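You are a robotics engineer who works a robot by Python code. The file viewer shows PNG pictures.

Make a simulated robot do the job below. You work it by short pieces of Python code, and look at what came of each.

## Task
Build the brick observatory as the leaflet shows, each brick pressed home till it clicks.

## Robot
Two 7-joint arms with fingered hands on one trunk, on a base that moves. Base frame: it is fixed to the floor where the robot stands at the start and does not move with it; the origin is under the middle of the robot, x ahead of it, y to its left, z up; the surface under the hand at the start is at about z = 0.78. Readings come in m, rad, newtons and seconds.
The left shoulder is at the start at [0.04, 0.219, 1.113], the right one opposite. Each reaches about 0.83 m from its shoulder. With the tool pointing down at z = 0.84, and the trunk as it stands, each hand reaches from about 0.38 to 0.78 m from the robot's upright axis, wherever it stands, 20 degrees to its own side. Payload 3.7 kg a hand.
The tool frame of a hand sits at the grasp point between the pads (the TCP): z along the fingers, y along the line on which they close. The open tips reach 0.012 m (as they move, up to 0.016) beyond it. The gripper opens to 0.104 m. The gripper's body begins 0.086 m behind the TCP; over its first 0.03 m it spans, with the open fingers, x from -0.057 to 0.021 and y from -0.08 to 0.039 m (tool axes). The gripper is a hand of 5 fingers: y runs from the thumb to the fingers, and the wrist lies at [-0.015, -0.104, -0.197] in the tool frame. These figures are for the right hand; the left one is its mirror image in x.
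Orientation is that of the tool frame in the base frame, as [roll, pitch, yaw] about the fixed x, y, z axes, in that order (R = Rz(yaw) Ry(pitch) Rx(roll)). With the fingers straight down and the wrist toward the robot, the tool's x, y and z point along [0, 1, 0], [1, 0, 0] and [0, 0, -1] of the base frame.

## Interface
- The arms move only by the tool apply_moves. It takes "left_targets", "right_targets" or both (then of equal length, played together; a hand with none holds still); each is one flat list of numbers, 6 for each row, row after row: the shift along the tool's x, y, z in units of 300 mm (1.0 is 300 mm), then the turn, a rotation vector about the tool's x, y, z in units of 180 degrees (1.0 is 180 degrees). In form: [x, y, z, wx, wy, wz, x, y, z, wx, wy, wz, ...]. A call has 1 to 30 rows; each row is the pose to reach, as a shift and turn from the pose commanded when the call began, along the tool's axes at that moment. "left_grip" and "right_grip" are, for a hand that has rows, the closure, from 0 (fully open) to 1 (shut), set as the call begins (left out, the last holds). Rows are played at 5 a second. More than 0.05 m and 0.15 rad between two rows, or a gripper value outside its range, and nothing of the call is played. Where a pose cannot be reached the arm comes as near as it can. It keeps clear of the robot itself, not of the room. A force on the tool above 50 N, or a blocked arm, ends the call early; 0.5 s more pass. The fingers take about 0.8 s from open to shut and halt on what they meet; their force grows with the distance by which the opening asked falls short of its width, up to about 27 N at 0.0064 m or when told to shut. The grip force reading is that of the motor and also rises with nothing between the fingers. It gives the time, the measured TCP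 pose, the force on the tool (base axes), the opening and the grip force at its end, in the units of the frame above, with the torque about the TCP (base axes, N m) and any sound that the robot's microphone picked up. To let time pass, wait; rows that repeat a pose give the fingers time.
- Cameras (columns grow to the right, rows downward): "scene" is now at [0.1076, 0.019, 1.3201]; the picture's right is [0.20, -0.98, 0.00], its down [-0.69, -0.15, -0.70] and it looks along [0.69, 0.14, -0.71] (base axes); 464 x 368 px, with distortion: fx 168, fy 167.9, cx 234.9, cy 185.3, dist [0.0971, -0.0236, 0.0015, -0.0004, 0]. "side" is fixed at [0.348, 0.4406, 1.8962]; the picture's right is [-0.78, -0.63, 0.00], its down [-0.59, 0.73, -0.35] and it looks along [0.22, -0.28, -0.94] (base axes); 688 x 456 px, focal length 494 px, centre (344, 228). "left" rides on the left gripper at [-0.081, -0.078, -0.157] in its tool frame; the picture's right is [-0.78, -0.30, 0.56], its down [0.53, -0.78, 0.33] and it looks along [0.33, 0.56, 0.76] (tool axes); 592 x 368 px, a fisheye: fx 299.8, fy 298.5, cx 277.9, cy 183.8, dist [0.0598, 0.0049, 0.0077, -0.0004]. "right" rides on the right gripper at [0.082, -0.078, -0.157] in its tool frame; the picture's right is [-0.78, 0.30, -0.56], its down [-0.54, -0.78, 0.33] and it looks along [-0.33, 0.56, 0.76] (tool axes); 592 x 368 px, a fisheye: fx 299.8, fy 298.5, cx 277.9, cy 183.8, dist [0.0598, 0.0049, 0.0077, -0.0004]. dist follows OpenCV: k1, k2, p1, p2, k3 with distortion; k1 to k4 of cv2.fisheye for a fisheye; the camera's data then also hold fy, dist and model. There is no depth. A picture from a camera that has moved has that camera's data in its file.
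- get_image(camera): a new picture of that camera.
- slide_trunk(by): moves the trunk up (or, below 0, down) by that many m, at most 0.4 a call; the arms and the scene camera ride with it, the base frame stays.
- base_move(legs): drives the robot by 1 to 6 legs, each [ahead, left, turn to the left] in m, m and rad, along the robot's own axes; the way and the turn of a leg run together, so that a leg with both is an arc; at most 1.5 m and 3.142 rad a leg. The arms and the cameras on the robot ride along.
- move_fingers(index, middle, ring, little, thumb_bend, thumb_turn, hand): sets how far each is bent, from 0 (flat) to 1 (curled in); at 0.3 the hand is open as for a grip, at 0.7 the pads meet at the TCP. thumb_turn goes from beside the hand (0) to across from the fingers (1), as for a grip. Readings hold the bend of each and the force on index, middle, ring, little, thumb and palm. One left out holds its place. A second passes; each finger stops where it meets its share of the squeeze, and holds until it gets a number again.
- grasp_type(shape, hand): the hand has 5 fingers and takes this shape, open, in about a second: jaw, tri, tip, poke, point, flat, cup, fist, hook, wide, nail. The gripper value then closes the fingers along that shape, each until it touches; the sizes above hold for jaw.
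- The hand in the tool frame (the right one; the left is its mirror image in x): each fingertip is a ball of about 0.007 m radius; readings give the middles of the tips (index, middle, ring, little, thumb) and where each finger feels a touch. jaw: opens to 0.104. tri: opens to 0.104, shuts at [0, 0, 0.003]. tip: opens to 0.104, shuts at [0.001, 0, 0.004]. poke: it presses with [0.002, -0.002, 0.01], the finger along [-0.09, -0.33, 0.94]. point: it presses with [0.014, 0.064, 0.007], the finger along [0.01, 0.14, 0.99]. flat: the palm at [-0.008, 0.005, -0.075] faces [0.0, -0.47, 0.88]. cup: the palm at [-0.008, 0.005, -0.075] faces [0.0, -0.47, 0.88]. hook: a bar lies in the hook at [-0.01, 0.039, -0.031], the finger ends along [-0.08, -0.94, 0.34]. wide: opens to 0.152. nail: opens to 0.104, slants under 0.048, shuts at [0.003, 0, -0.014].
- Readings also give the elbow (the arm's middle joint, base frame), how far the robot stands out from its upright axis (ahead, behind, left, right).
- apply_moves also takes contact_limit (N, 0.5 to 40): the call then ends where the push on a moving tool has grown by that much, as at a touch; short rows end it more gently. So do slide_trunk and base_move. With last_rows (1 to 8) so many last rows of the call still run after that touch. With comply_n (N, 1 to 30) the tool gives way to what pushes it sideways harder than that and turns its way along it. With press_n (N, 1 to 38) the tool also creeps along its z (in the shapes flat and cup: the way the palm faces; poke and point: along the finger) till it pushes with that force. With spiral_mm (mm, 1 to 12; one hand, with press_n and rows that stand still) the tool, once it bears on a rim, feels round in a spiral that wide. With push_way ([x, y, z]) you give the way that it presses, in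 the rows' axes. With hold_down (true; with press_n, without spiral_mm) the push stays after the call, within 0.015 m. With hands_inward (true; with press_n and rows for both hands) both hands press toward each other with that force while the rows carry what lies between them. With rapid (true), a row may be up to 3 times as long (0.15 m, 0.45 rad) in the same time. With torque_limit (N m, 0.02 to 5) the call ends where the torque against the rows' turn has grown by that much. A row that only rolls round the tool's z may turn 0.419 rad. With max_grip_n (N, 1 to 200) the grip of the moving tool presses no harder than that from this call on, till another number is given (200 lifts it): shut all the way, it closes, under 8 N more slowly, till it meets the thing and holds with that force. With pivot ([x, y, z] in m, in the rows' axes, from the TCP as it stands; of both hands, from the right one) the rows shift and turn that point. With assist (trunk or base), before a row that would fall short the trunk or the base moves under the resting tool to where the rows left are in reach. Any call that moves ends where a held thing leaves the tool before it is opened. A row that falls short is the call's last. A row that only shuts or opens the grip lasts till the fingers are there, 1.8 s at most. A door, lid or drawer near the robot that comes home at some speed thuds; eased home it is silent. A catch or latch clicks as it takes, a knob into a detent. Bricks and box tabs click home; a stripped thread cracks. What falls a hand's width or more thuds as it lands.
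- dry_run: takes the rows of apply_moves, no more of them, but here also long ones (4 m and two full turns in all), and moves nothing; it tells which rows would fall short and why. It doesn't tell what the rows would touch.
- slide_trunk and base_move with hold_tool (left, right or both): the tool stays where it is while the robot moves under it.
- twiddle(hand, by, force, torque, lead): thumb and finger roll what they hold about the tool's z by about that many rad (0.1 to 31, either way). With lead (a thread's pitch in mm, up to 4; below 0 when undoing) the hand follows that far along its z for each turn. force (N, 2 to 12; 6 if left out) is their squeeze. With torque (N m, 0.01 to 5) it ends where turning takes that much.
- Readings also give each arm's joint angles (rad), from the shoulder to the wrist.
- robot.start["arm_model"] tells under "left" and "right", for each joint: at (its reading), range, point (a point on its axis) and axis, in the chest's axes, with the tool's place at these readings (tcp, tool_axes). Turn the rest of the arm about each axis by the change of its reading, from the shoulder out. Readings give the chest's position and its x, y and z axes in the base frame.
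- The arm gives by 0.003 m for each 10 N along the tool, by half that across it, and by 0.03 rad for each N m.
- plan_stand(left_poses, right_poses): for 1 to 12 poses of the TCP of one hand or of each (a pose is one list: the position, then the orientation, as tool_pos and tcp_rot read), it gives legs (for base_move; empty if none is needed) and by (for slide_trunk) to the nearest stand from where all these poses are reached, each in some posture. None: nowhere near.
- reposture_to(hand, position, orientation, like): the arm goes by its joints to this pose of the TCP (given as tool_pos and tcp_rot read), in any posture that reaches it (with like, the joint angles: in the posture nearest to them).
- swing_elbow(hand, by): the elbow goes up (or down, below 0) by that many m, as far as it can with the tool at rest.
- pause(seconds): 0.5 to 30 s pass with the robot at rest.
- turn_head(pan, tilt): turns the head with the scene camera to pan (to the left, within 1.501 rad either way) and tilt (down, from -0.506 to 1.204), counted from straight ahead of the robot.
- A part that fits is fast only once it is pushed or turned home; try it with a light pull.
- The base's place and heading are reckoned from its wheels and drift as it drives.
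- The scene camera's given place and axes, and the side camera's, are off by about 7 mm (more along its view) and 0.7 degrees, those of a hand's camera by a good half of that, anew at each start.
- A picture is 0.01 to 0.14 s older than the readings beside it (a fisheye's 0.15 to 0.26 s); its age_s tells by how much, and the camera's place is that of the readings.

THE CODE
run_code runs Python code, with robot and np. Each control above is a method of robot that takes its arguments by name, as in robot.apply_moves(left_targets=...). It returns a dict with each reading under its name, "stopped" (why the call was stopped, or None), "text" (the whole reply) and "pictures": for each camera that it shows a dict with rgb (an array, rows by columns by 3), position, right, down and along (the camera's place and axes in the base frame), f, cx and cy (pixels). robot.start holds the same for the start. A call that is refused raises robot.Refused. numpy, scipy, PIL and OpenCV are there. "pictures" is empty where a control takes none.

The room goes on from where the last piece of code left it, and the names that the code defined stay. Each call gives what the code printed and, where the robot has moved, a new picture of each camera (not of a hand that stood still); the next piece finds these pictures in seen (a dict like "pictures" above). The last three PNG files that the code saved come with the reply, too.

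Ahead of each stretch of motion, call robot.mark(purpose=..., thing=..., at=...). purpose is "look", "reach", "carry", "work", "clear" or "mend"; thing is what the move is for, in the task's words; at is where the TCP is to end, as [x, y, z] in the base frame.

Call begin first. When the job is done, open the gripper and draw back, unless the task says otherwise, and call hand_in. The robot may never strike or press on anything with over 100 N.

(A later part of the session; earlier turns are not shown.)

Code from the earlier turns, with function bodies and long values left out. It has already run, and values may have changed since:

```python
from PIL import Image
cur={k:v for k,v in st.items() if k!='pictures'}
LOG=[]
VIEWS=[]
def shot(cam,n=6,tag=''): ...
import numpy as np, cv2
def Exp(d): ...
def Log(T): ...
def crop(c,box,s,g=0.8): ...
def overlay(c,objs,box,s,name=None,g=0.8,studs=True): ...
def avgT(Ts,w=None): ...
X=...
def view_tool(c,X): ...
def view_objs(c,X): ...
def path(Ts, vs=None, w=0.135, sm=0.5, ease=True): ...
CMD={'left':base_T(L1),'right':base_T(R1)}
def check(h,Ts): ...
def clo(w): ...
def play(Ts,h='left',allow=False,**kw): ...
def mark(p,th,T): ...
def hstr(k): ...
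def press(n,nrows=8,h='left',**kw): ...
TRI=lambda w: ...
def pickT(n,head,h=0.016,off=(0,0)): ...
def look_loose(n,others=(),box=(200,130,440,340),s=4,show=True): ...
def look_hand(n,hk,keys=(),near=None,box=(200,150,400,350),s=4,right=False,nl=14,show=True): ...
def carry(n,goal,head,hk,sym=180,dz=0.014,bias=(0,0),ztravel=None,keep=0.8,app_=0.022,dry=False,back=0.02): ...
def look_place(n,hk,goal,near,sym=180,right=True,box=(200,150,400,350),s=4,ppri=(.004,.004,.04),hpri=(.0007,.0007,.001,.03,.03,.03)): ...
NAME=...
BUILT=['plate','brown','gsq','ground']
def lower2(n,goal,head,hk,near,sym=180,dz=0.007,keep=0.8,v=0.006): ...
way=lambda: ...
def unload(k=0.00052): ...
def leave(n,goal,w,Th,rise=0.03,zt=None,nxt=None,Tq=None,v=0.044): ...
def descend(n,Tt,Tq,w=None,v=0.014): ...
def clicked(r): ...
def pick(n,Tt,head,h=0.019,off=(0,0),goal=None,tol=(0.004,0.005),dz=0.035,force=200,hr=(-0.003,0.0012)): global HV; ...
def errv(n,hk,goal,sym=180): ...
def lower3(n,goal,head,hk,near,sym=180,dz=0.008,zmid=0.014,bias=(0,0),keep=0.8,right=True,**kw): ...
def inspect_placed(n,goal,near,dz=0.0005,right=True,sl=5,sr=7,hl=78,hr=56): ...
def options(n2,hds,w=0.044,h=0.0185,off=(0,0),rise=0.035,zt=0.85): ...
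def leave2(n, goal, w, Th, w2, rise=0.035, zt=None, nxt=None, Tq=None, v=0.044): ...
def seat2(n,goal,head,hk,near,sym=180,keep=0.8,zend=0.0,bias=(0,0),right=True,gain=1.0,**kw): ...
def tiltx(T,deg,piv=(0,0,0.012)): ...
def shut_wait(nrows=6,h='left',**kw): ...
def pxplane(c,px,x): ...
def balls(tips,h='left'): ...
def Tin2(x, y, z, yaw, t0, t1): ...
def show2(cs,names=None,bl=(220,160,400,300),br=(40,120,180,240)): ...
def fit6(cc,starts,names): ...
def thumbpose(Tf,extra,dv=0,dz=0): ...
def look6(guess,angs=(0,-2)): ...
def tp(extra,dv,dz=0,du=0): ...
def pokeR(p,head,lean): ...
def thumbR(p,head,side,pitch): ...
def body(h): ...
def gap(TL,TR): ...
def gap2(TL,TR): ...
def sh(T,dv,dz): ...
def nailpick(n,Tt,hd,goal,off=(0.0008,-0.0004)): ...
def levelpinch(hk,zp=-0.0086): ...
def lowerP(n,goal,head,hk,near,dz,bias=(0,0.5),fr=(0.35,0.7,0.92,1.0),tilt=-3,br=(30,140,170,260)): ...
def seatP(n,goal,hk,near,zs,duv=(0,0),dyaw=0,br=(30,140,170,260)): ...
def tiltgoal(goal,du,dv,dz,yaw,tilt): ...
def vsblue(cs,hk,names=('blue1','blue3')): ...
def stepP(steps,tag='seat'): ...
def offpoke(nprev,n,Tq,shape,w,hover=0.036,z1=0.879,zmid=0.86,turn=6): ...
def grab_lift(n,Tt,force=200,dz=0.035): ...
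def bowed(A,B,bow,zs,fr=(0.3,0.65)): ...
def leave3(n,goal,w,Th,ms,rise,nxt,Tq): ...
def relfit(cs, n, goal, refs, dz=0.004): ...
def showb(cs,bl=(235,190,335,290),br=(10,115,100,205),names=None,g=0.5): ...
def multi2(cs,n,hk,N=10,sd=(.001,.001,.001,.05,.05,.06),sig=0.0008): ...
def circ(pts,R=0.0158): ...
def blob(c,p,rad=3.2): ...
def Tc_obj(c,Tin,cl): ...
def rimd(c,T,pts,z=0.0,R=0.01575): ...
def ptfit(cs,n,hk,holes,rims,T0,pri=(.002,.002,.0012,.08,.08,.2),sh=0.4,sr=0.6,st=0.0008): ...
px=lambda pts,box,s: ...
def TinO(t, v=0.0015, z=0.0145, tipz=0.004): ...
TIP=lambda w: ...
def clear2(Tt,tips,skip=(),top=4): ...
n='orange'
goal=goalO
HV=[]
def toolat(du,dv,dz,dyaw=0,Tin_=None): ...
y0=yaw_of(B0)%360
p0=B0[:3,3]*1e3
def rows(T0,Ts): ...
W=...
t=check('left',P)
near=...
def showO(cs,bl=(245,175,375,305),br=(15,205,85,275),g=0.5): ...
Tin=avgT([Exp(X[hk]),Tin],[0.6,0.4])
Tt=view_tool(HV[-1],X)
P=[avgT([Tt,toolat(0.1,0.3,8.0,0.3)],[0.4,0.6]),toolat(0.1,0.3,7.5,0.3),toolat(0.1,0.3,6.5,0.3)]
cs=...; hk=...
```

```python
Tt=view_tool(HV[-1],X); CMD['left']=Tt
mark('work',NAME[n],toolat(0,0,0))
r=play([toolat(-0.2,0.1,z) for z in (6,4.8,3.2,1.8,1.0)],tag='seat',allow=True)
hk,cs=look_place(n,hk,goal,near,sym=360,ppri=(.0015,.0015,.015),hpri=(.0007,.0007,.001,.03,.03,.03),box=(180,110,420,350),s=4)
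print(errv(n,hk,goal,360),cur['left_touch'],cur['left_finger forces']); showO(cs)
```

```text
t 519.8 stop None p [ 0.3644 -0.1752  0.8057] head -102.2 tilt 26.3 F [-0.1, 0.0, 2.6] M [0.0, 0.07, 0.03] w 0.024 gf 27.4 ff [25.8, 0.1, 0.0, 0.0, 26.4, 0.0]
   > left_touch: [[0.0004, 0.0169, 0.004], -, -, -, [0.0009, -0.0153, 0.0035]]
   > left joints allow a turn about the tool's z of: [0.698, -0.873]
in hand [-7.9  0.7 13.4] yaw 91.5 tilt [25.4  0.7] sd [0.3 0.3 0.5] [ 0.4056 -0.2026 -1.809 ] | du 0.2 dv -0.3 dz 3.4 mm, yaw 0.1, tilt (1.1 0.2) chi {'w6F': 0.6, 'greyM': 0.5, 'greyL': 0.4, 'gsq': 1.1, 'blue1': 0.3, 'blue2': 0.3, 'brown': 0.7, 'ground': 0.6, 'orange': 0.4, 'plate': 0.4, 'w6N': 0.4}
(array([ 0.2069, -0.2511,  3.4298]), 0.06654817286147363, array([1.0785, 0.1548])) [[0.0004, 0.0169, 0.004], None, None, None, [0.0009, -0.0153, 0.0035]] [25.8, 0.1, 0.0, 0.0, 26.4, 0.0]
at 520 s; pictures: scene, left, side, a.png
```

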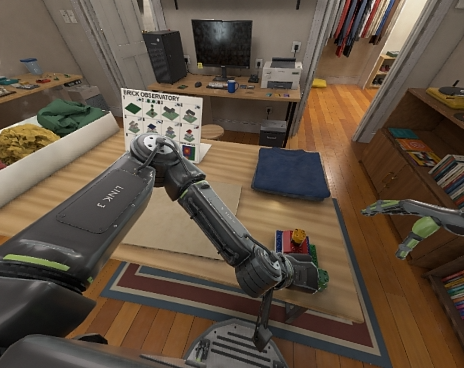

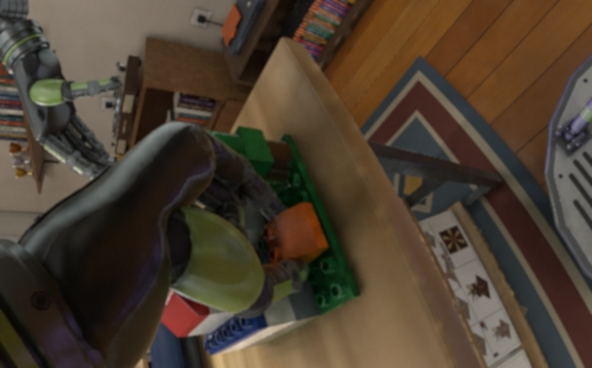

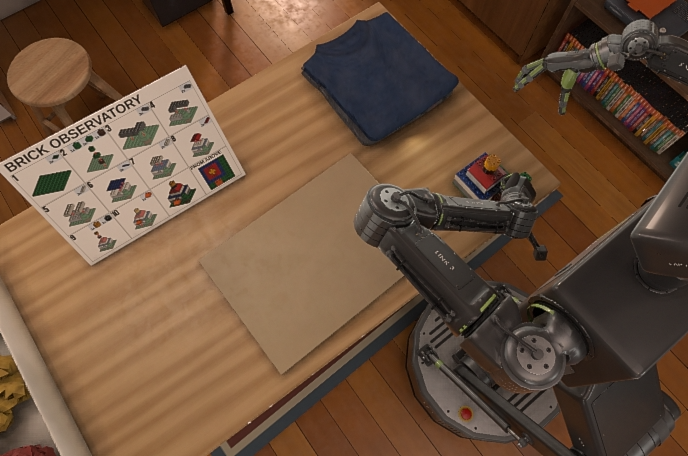

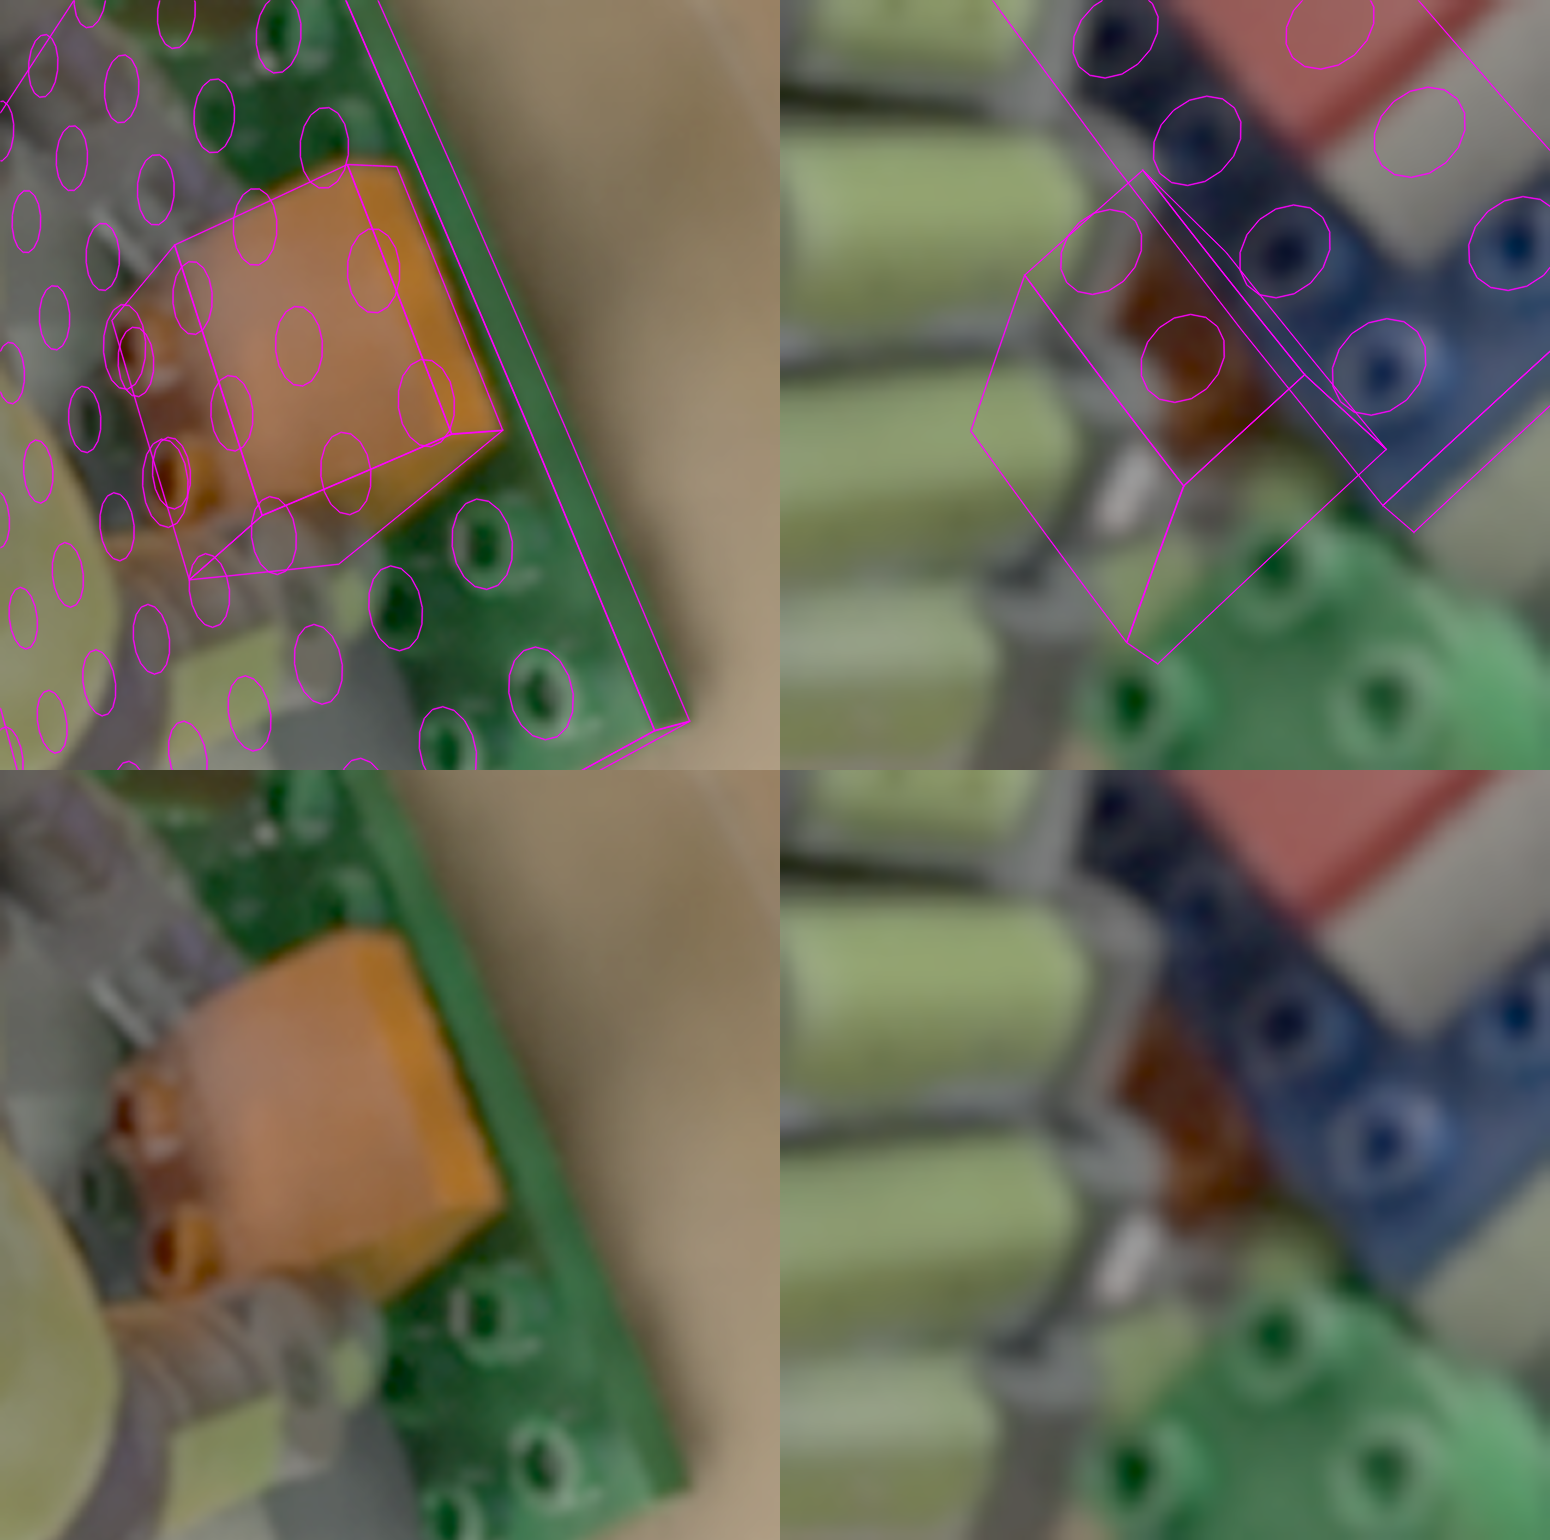

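```python
r=press(20,6); print(r.get('left_touch'),r['left_fingertips'])
cs,kq=inspect_placed(n,goal,near,dz=0.0005,right=True)
showO(cs)
```

```text
t 521.3 stop None p [ 0.3619 -0.176   0.8029] head -102.1 tilt 26.8 F [1.5, 4.2, 19.9] M [-0.07, -0.02, 0.11] w 0.0247 gf 27.2 ff [24.3, 0.0, 0.0, 0.0, 29.2, 0.1]
   > left_mean force: [0.52, 3.73, 14.28]
   > left_touch: [[0.0002, 0.0157, 0.0036], -, -, -, [0.0013, -0.016, 0.0023]]
   > right_mean force: [0.25, 0.12, -0.18]
   > left joints allow a turn about the tool's z of: [0.698, -1.047]
   > heard: click
[[0.0002, 0.0157, 0.0036], None, None, None, [0.0013, -0.016, 0.0023]] [[0.0002, 0.0192, 0.003], [0.009, -0.0027, -0.0583], [0.0253, -0.0038, -0.0661], [0.0366, -0.0054, -0.0706], [0.002, -0.0205, 0.0026]]
orange du 0.0 dv -1.0 dz 0.7 mm tilt (-1.4 0.1) yaw -0.6 sd [0.6 0.8 0.6 1.3 0.8 0.7] [ 0.4063 -0.2034 -1.8065]
at 521 s; pictures: scene, left, side, b.png, a.png
```

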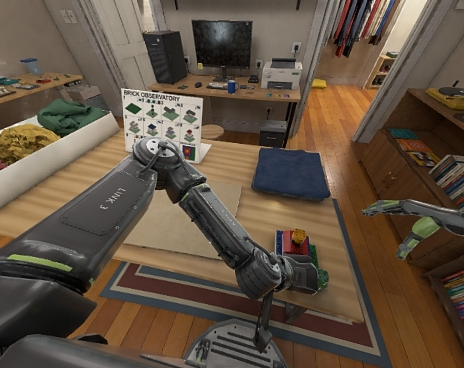

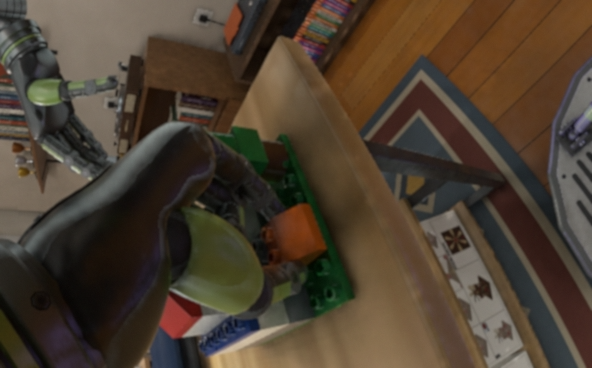

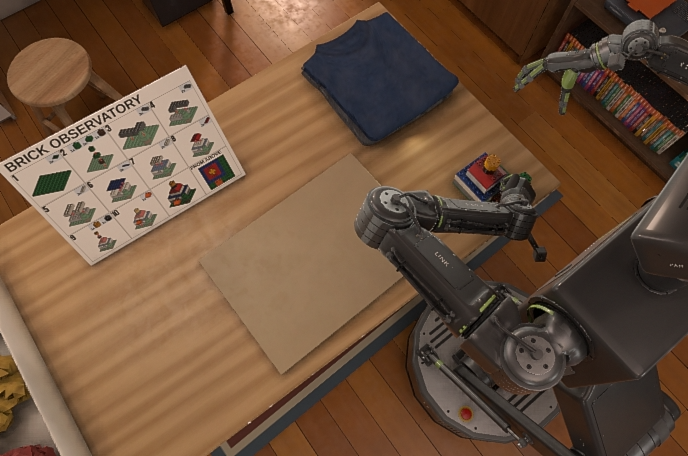

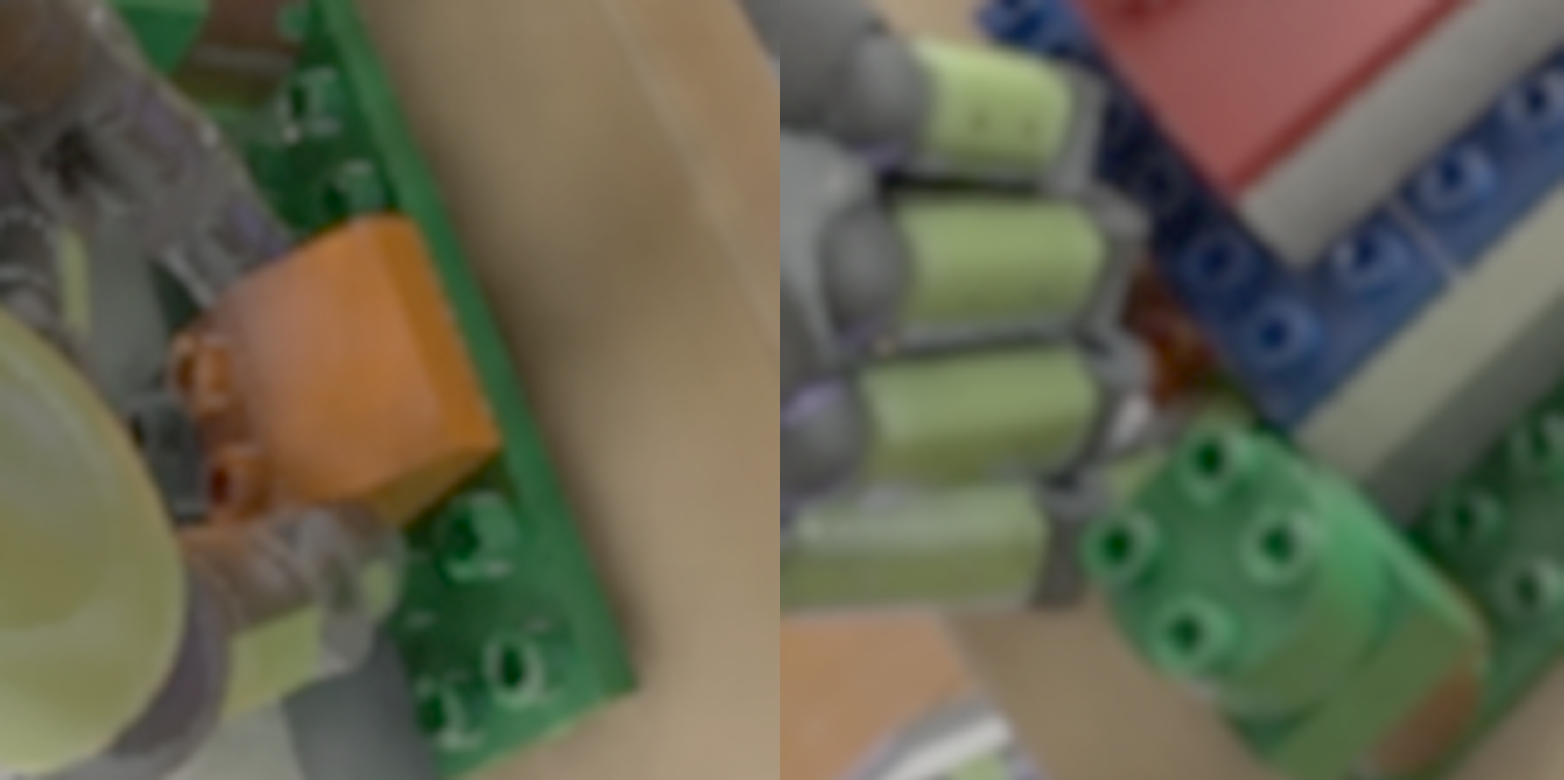

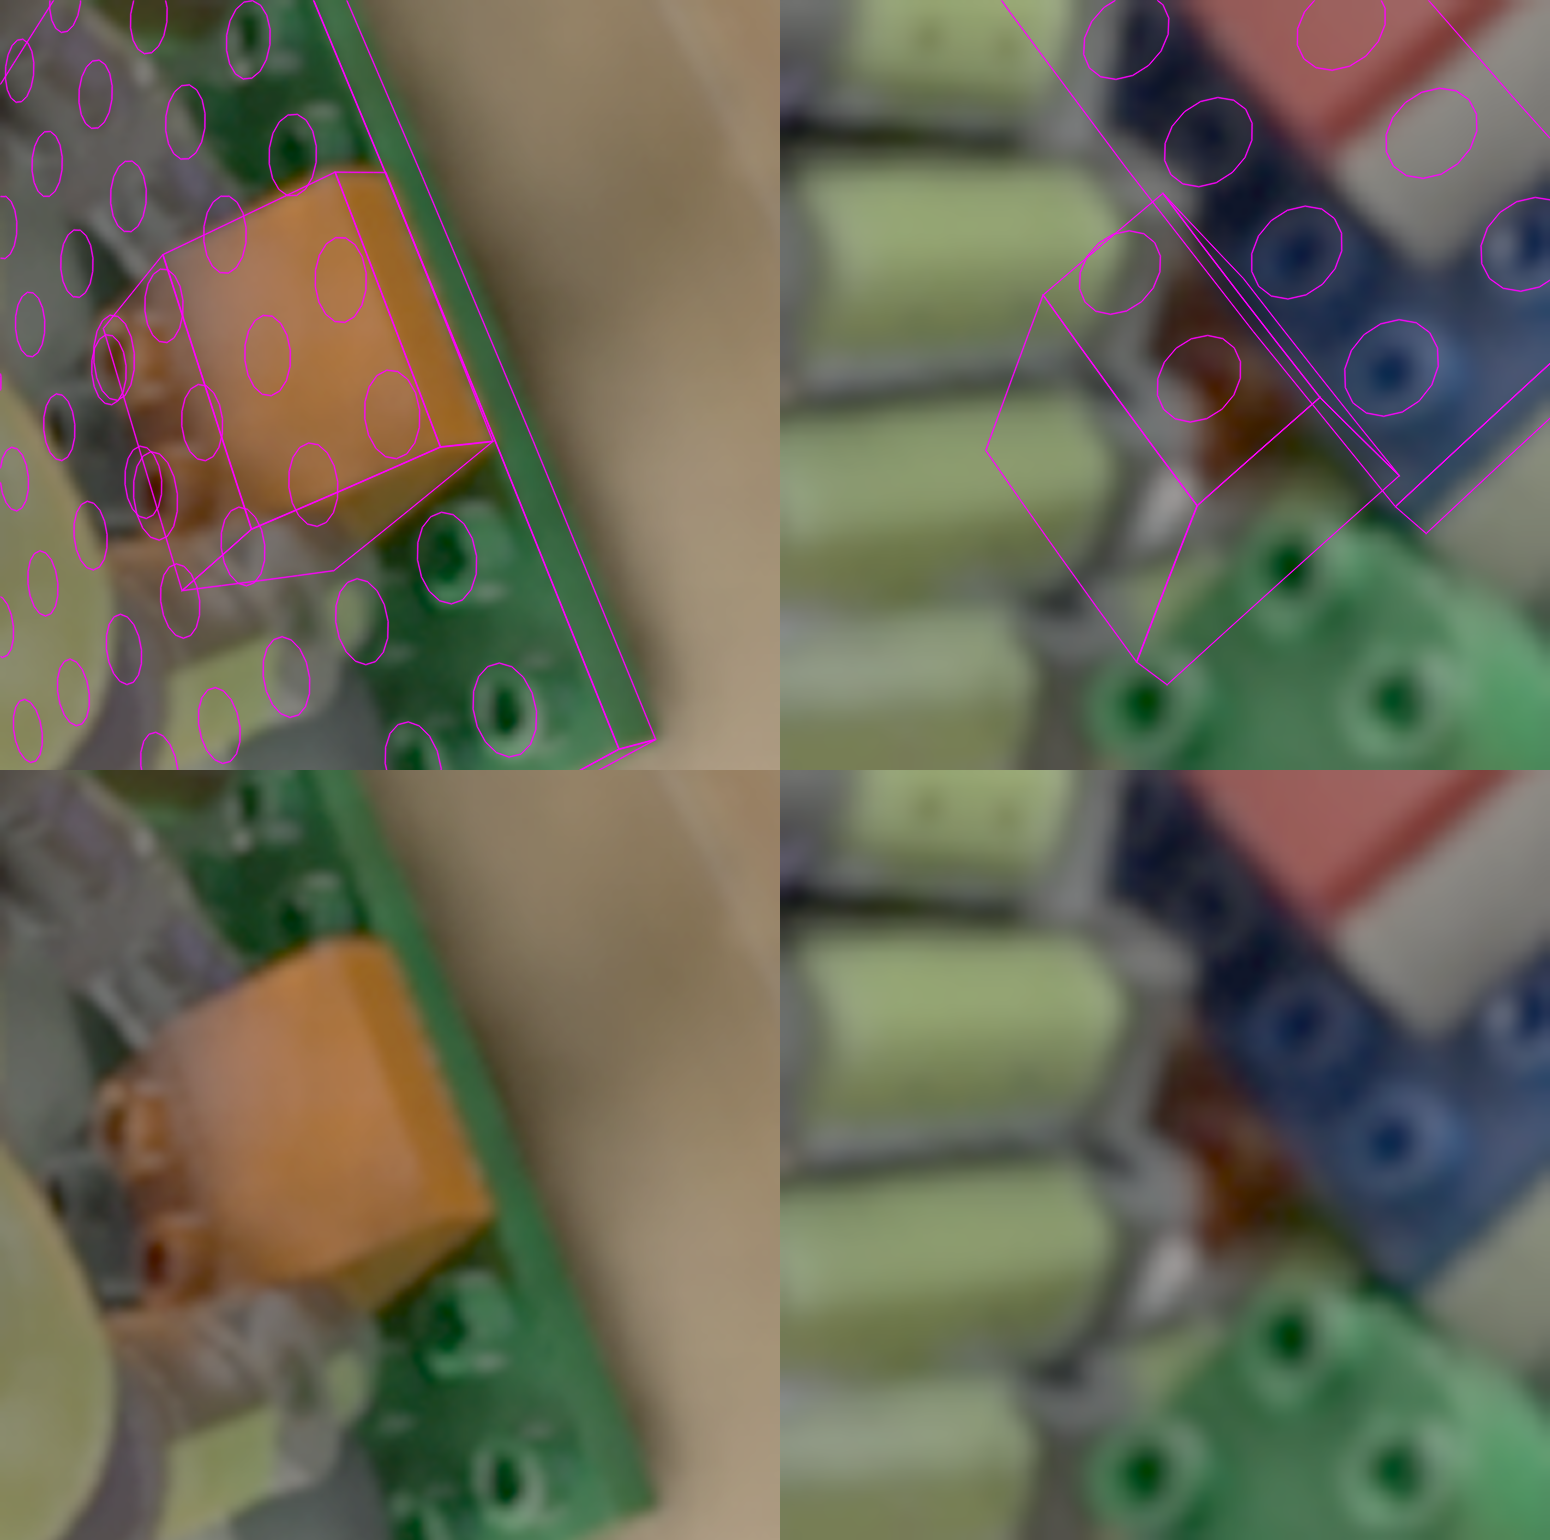

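```python
for i,(tag,d) in enumerate(LOG):
    hs=[l for l in d['text'].split('\n') if 'heard' in l]
    if hs or 36<=i<=100: print(i,tag,d['time'],np.round(d['left_tool_pos'],4),d.get('left_shape'),d.get('left_wrist_force'),d.get('left_finger forces')[:5],hs,d['stopped'])
```

```text
0, 0.0, 0.0, 0.0, 0.0] [] None
43 hover gsq 66.7 [0.6157 0.2595 0.8465] tri [0.4, -0.5, -0.6] [0.0, 0.0, 0.0, 0.0, 0.1] [] None
44 down 68.3 [0.618  0.2544 0.8043] tri [0.7, -0.5, -0.9] [0.0, 0.1, 0.0, 0.0, 0.0] [] None
45 shut 69.4 [0.6187 0.2529 0.8087] tri [1.1, -2.8, 6.1] [0.1, 0.1, 0.0, 0.0, 0.0] [] None
46 lift 71.1 [0.618  0.2531 0.84  ] tri [0.4, 0.1, -0.4] [5.3, 6.2, 0.0, 0.1, 11.7] [] None
47 carry 75.0 [ 0.3501 -0.2291  0.8428] tri [0.0, -0.1, 0.3] [5.2, 6.5, 0.0, 0.1, 11.7] [] None
48 lower 76.0 [ 0.3507 -0.2271  0.8334] tri [0.4, 0.0, -0.8] [4.7, 7.2, 0.0, 0.0, 12.1] [] None
49 seat 77.6 [ 0.3516 -0.227   0.8276] tri [-0.1, -0.1, 1.1] [4.9, 7.6, 0.1, 0.0, 12.2] [] stopped in row 5 (left hand): the force on the tool changed by as much as was asked; the commanded pose now lies on the row's line, as far along as the tool got
50 press 79.5 [ 0.351  -0.2281  0.805 ] tri [-1.1, 0.4, 7.3] [5.8, 6.3, 0.0, 0.0, 12.6] ['heard: click'] None
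51 open 81.7 [ 0.3513 -0.2278  0.8054] tri [0.1, -1.0, -0.5] [0.0, 0.0, 0.1, 0.0, 0.1] [] None
52 rise 83.3 [ 0.3626 -0.2182  0.8663] tri [-0.1, 0.9, 0.2] [0.1, 0.1, 0.0, 0.0, 0.0] [] None
53 fingers 84.6 [ 0.3624 -0.2184  0.8659] fingers [-0.1, -0.1, -0.8] [0.1, 0.0, 0.0, 0.1, 0.0] [] None
54 hover 88.0 [ 0.6753 -0.0311  0.8413] fingers [0.3, -0.4, -0.2] [0.0, 0.1, 0.0, 0.0, 0.0] [] None
55 down 89.7 [ 0.6764 -0.0304  0.8053] fingers [-0.3, -0.3, 0.4] [0.0, 0.1, 0.0, 0.1, 0.1] [] None
56 fingers 90.9 [ 0.6768 -0.0312  0.8059] fingers [0.6, 0.1, 2.8] [0.1, 0.1, 0.0, 0.0, 0.0] [] None
57 lift 93.1 [ 0.6756 -0.0306  0.8377] fingers [0.1, 0.1, 0.3] [0.0, 0.1, 0.0, 0.1, 0.1] [] None
58 fingers 94.3 [ 0.6756 -0.0307  0.8377] fingers [0.4, 0.2, 0.6] [0.0, 0.0, 0.0, 0.0, 0.1] [] None
59 down 96.1 [ 0.6809 -0.0265  0.8014] fingers [-1.2, -0.6, 0.0] [0.0, 0.1, 0.0, 0.1, 0.1] [] None
60 fingers 97.4 [ 0.682  -0.0291  0.8031] fingers [-0.4, -0.5, 3.8] [0.0, 0.0, 0.0, 0.0, 0.0] [] None
61 squeeze 99.0 [ 0.6819 -0.0272  0.8054] fingers [0.1, 0.1, 0.1] [0.0, 0.0, 0.2, 0.0, 0.0] [] None
62 rise 100.5 [ 0.6926 -0.0105  0.8446] fingers [0.1, 0.1, 0.1] [0.1, 0.0, 0.0, 0.0, 0.0] [] None
63 fingers 101.5 [ 0.6922 -0.0101  0.8444] fingers [-0.5, 0.4, 0.0] [0.0, 0.1, 0.0, 0.0, 0.0] [] None
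64 hover 102.7 [ 0.7036 -0.0128  0.8274] fingers [0.1, -0.4, -0.1] [0.0, 0.0, 0.1, 0.0, 0.0] [] None
65 down 104.0 [ 0.7033 -0.0103  0.8009] fingers [-0.1, -0.2, 0.7] [0.1, 0.0, 0.0, 0.1, 0.1] [] None
66 fingers 105.3 [ 0.703  -0.0104  0.8014] fingers [0.1, 0.3, 0.3] [0.1, 1.2, 0.2, 0.0, 1.3] [] None
67 lift 107.0 [ 0.7023 -0.0139  0.8357] fingers [-0.9, -0.8, 0.5] [0.1, 1.3, 2.6, 0.0, 2.9] [] None
68 carry 110.5 [ 0.3414 -0.2225  0.8582] fingers [-0.2, 0.3, -0.8] [2.0, 3.2, 3.3, 0.1, 6.2] [] None
69 lower 112.0 [ 0.342  -0.2199  0.8433] fingers [0.0, -0.1, -0.2] [1.6, 2.4, 3.8, 0.1, 5.8] [] None
70 seat 113.3 [ 0.3445 -0.2197  0.8408] fingers [0.5, -0.6, 4.4] [4.4, 5.3, 6.4, 0.0, 8.1] [] None
71 nudge 114.4 [ 0.3441 -0.22    0.8404] fingers [1.3, -1.4, 5.9] [0.6, 8.0, 7.3, 0.0, 9.3] [] None
72 nudge 115.7 [ 0.3438 -0.2201  0.8368] fingers [-0.3, 1.6, 3.9] [0.9, 1.7, 3.6, 0.0, 6.7] [] None
73 fingers 117.0 [ 0.3429 -0.2195  0.8346] fingers [0.3, 0.3, -0.6] [0.0, 0.0, 0.0, 0.0, 0.1] [] None
74 rise 118.6 [ 0.3545 -0.2247  0.8717] fingers [-0.9, 0.1, -1.1] [0.1, 0.1, 0.0, 0.1, 0.1] [] None
75 to press 119.9 [ 0.3526 -0.2263  0.8704] tri [-0.5, 0.1, -0.7] [0.1, 0.0, 0.0, 0.0, 0.0] [] None
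76 push 121.6 [ 0.3515 -0.2254  0.8604] tri [-1.5, 0.5, 21.2] [18.3, 3.2, 0.0, 0.0, 1.2] [] None
77 rock 122.9 [ 0.3554 -0.2223  0.8577] tri [1.2, 2.9, 26.4] [17.9, 6.2, 0.1, 0.1, 2.6] [] None
78 shift 124.5 [ 0.3536 -0.2184  0.8657] tri [0.0, -0.2, 0.3] [0.0, 0.0, 0.0, 0.0, 0.1] [] None
79 shift 125.5 [ 0.3528 -0.2229  0.8668] tri [-0.3, -0.1, 0.9] [0.1, 0.0, 0.0, 0.1, 0.1] [] None
80 push 127.2 [ 0.3522 -0.2273  0.8558] tri [-0.3, 0.1, 18.2] [5.3, 17.5, 0.1, 0.1, 0.1] [] None
81 push 128.7 [ 0.3536 -0.228   0.8605] tri [0.8, 0.4, 10.1] [1.5, 9.7, 0.1, 0.0, 0.0] [] stopped in row 3 (left hand): the force on the tool changed by as much as was asked; the commanded pose now lies on the row's line, as far along as the tool got
82 rise 130.1 [ 0.3543 -0.2257  0.8774] tri [-0.2, -0.2, 0.2] [0.0, 0.0, 0.1, 0.1, 0.1] [] None
83 poke 131.7 [ 0.3545 -0.2256  0.8771] poke [0.3, 0.2, -0.9] [0.0, 0.0, 0.1, 0.1, 0.1] [] None
84 to press 133.4 [ 0.347  -0.2383  0.8674] poke [-0.9, -0.9, 0.1] [0.1, 0.0, 0.0, 0.0, 0.0] [] None
85 touch 134.5 [ 0.3481 -0.2366  0.8572] poke [0.4, -0.1, -0.1] [0.0, 0.0, 0.0, 0.0, 0.1] [] None
86 press 136.2 [ 0.3476 -0.2379  0.8517] poke [1.3, 2.5, 23.3] [23.6, 0.1, 0.0, 0.1, 0.0] [] None
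87 press 137.3 [ 0.3477 -0.2381  0.8523] poke [0.7, 3.1, 33.2] [34.1, 0.0, 0.1, 0.0, 0.0] [] None
88 rise 139.2 [ 0.3405 -0.2308  0.8623] poke [0.6, 0.7, 0.3] [0.0, 0.0, 0.0, 0.1, 0.0] [] None
89 fingers 140.4 [ 0.3403 -0.2309  0.8625] fingers [-0.6, -0.5, -0.7] [0.0, 0.1, 0.1, 0.0, 0.0] [] None
90 rise 141.5 [ 0.3387 -0.2331  0.871 ] fingers [0.8, 0.4, -0.7] [0.1, 0.0, 0.0, 0.0, 0.1] [] None
91 fingers 142.8 [ 0.3388 -0.2331  0.871 ] fingers [-0.8, -0.4, 0.5] [0.0, 0.0, 0.0, 0.0, 0.1] [] None
92 down 144.1 [ 0.3424 -0.2337  0.8393] fingers [-0.2, 0.6, 0.8] [0.0, 0.0, 0.0, 0.0, 0.0] [] None
93 fingers 145.2 [ 0.3401 -0.2336  0.841 ] fingers [-1.9, 0.4, 2.7] [8.0, 9.0, 0.3, 0.0, 17.0] [] None
94 pull 146.1 [ 0.3425 -0.2331  0.8447] fingers [0.4, -0.6, 0.0] [8.1, 9.3, 0.6, 0.0, 16.5] [] None
95 set back 146.9 [ 0.3406 -0.2338  0.841 ] fingers [-0.2, -0.3, 2.0] [8.3, 9.6, 0.5, 0.0, 17.3] [] None
96 fingers 147.8 [ 0.3422 -0.232   0.8413] fingers [-0.3, 0.3, 0.0] [0.1, 0.0, 0.0, 0.0, 0.1] [] None
97 hover 150.9 [ 0.6252 -0.0195  0.8441] fingers [-0.1, -0.8, -0.6] [0.1, 0.0, 0.1, 0.0, 0.0] [] None
98 tri 151.8 [ 0.6248 -0.02    0.8443] tri [-0.1, 1.2, -0.2] [0.1, 0.0, 0.0, 0.0, 0.0] [] None
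99 down 157.4 [ 0.6254 -0.0146  0.8029] tri [-0.4, 0.2, -0.1] [0.0, 0.1, 0.1, 0.0, 0.1] [] None
100 shut 158.5 [ 0.6249 -0.0176  0.8062] tri [-0.3, -0.9, 1.9] [1.0, 0.8, 0.0, 0.0, 1.5] [] None
108 press 170.3 [ 0.3975 -0.2209  0.8021] tri [-0.9, 5.1, 26.0] [13.0, 13.2, 0.0, 0.0, 33.3] ['heard: click'] None
117 press 186.6 [ 0.3928 -0.1694  0.8021] tri [1.1, 4.7, 27.2] [15.4, 15.3, 0.0, 0.0, 30.7] ['heard: click'] None
126 press 205.1 [ 0.4397 -0.165   0.8035] tri [1.2, 3.7, 24.8] [13.9, 12.7, 0.0, 0.0, 30.3] ['heard: click'] None
135 press 225.4 [ 0.45   -0.2     0.8034] tri [0.5, 1.7, 26.2] [13.9, 15.1, 0.1, 0.0, 29.4] ['heard: click'] None
148 press 246.1 [ 0.4253 -0.1569  0.8182] tri [-0.7, 1.5, 35.5] [13.3, 12.1, 0.0, 0.0, 31.7] ['heard: click'] None
159 press 265.3 [ 0.412  -0.2153  0.8169] tri [-2.0, 1.6, 31.7] [13.4, 11.3, 0.0, 0.1, 30.6] ['heard: click'] None
184 press 306.2 [ 0.4516 -0.1874  0.8029] nail [3.5, 1.0, 6.1] [4.8, 22.9, 0.0, 0.1, 12.9] ['heard: click'] None
205 press 345.5 [ 0.3934 -0.1786  0.8401] poke [0.1, 2.9, 28.9] [31.1, 0.0, 0.1, 0.1, 0.1] ['heard: click'] None
219 press 371.2 [ 0.423  -0.1875  0.841 ] poke [2.5, 4.1, 29.7] [32.3, 0.0, 0.1, 0.0, 0.1] ['heard: click'] None
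229 press 389.1 [ 0.4236 -0.1785  0.8472] tri [0.5, 2.9, 26.7] [14.2, 13.7, 0.0, 0.0, 33.2] ['heard: click'] None
240 press 408.5 [ 0.4185 -0.2114  0.847 ] tri [-1.3, 3.6, 26.9] [14.8, 12.9, 0.0, 0.0, 28.1] ['heard: click'] None
249 press 428.3 [ 0.4281 -0.1803  0.8634] tri [0.3, 2.6, 28.0] [13.1, 15.2, 0.0, 0.1, 28.5] ['heard: click'] None
266 press 457.1 [ 0.417  -0.2041  0.8604] tri [0.4, 4.5, 26.9] [13.3, 14.2, 0.0, 0.1, 28.6] ['heard: click'] None
282 press 481.4 [ 0.4144 -0.1935  0.8888] fingers [-0.2, -0.6, 2.4] [7.8, 8.0, 0.1, 0.0, 14.4] ['heard: click'] stopped in row 7 (left hand): the held thing left the tool; the commanded pose is now the measured one
291 press 496.4 [ 0.4171 -0.1927  0.8967] fingers [-2.6, 1.2, 12.3] [8.8, 8.3, 0.0, 0.1, 18.6] ['heard: click'] None
303 press 521.3 [ 0.3619 -0.176   0.8029] tip [1.5, 4.2, 19.9] [24.3, 0.0, 0.0, 0.0, 29.2] ['heard: click'] None
at 521 s; pictures: none, as the robot has not moved
```

```python
vs=[(i,v['cam'],v['st']['time'],v.get('tag')) for i,v in enumerate(VIEWS) if 'st' in v and 112<v['st']['time']<148]
print(vs)
print(VIEWS[-1].keys())
cr=shot('right',40); box=(20,235,130,325)
Image.fromarray(crop(cr,box,10,0.6)).save('a.png')
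```

```text
[(72, 'left', 113.3, ''), (73, 'left', 113.3, ''), (74, 'left', 114.4, ''), (75, 'left', 114.4, ''), (76, 'left', 115.7, ''), (77, 'left', 115.7, ''), (78, 'left', 118.6, ''), (79, 'left', 118.6, ''), (80, 'right', 118.6, ''), (81, 'left', 119.9, ''), (82, 'left', 119.9, ''), (83, 'left', 121.6, ''), (84, 'left', 124.5, ''), (85, 'left', 124.5, ''), (86, 'left', 125.5, ''), (87, 'left', 125.5, ''), (88, 'left', 128.7, ''), (89, 'right', 128.7, ''), (90, 'left', 130.1, ''), (91, 'left', 130.1, ''), (92, 'right', 130.1, ''), (93, 'left', 133.4, ''), (94, 'left', 133.4, ''), (95, 'right', 133.4, ''), (96, 'left', 137.3, ''), (97, 'right', 137.3, ''), (98, 'left', 140.4, ''), (99, 'left', 140.4, ''), (100, 'right', 140.4, ''), (101, 'left', 142.8, ''), (102, 'right', 142.8, ''), (103, 'right', 145.2, ''), (104, 'left', 145.2, ''), (105, 'left', 146.1, ''), (106, 'right', 146.1, ''), (107, 'left', 146.1, '')]
dict_keys(['position', 'right', 'down', 'along', 'f', 'cx', 'cy', 'fy', 'dist', 'model', 'age_s', 'rgb', 'f32', 'sd', 'r', 'tag', 'cam', 'st', 'id', 'Tb', 'objs', 'obs', 'mask', 'skip'])
at 521 s; pictures: a.png
```

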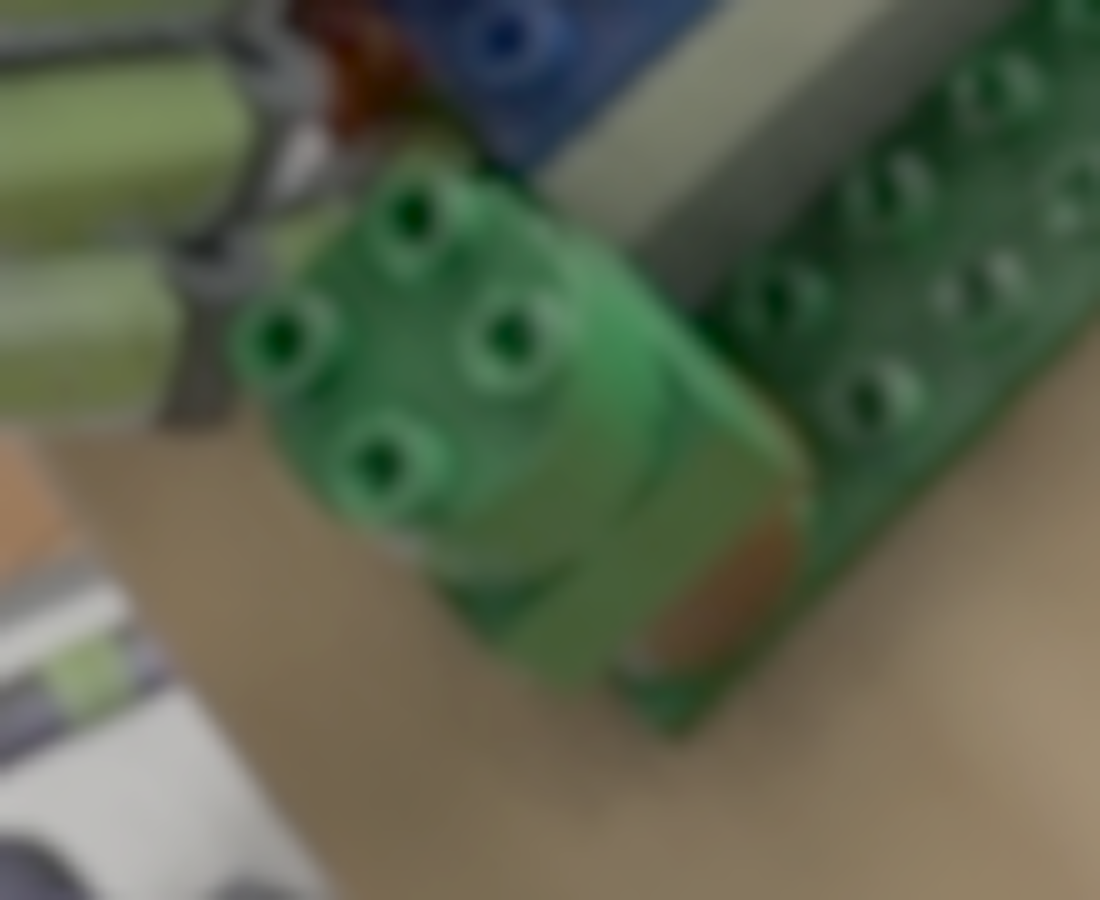

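```python
for i,v in enumerate(VIEWS):
    if 'r' in v and ('heard' in v['r'].get('text','') ): print('heard in view',i,v['cam'],v['r'].get('time'))
print(VIEWS[83]['r']['text'][:1500])
for i in range(72,108): print(i,VIEWS[i]['cam'],VIEWS[i]['st']['time'],VIEWS[i]['r'].get('time'),VIEWS[i]['r'].get('left_wrist_force'),VIEWS[i]['r'].get('left_tool_pos'))
a,b=VIEWS[103],VIEWS[106]
box=(20,170,220,340)
A=crop(a,box,4,0.6); B=crop(b,box,4,0.6); D=np.clip(128+2*(B.astype(int)-A),0,255).astype(np.uint8)
Image.fromarray(np.vstack([np.hstack([A,B]),np.hstack([D,crop(VIEWS[102],box,4,0.6)])])).save('a.png')
```

```text
taken
72 left 113.3 None None None
73 left 113.3 None None None
74 left 114.4 None None None
75 left 114.4 None None None
76 left 115.7 None None None
77 left 115.7 None None None
78 left 118.6 None None None
79 left 118.6 None None None
80 right 118.6 None None None
81 left 119.9 None None None
82 left 119.9 None None None
83 left 121.6 None None None
84 left 124.5 None None None
85 left 124.5 None None None
86 left 125.5 None None None
87 left 125.5 None None None
88 left 128.7 None None None
89 right 128.7 None None None
90 left 130.1 None None None
91 left 130.1 None None None
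92 right 130.1 None None None
93 left 133.4 None None None
94 left 133.4 None None None
95 right 133.4 None None None
96 left 137.3 None None None
97 right 137.3 None None None
98 left 140.4 None None None
99 left 140.4 None None None
100 right 140.4 None None None
101 left 142.8 None None None
102 right 142.8 None None None
103 right 145.2 None None None
104 left 145.2 None None None
105 left 146.1 None None None
106 right 146.1 None None None
107 left 146.1 None None None
at 521 s; pictures: a.png
```

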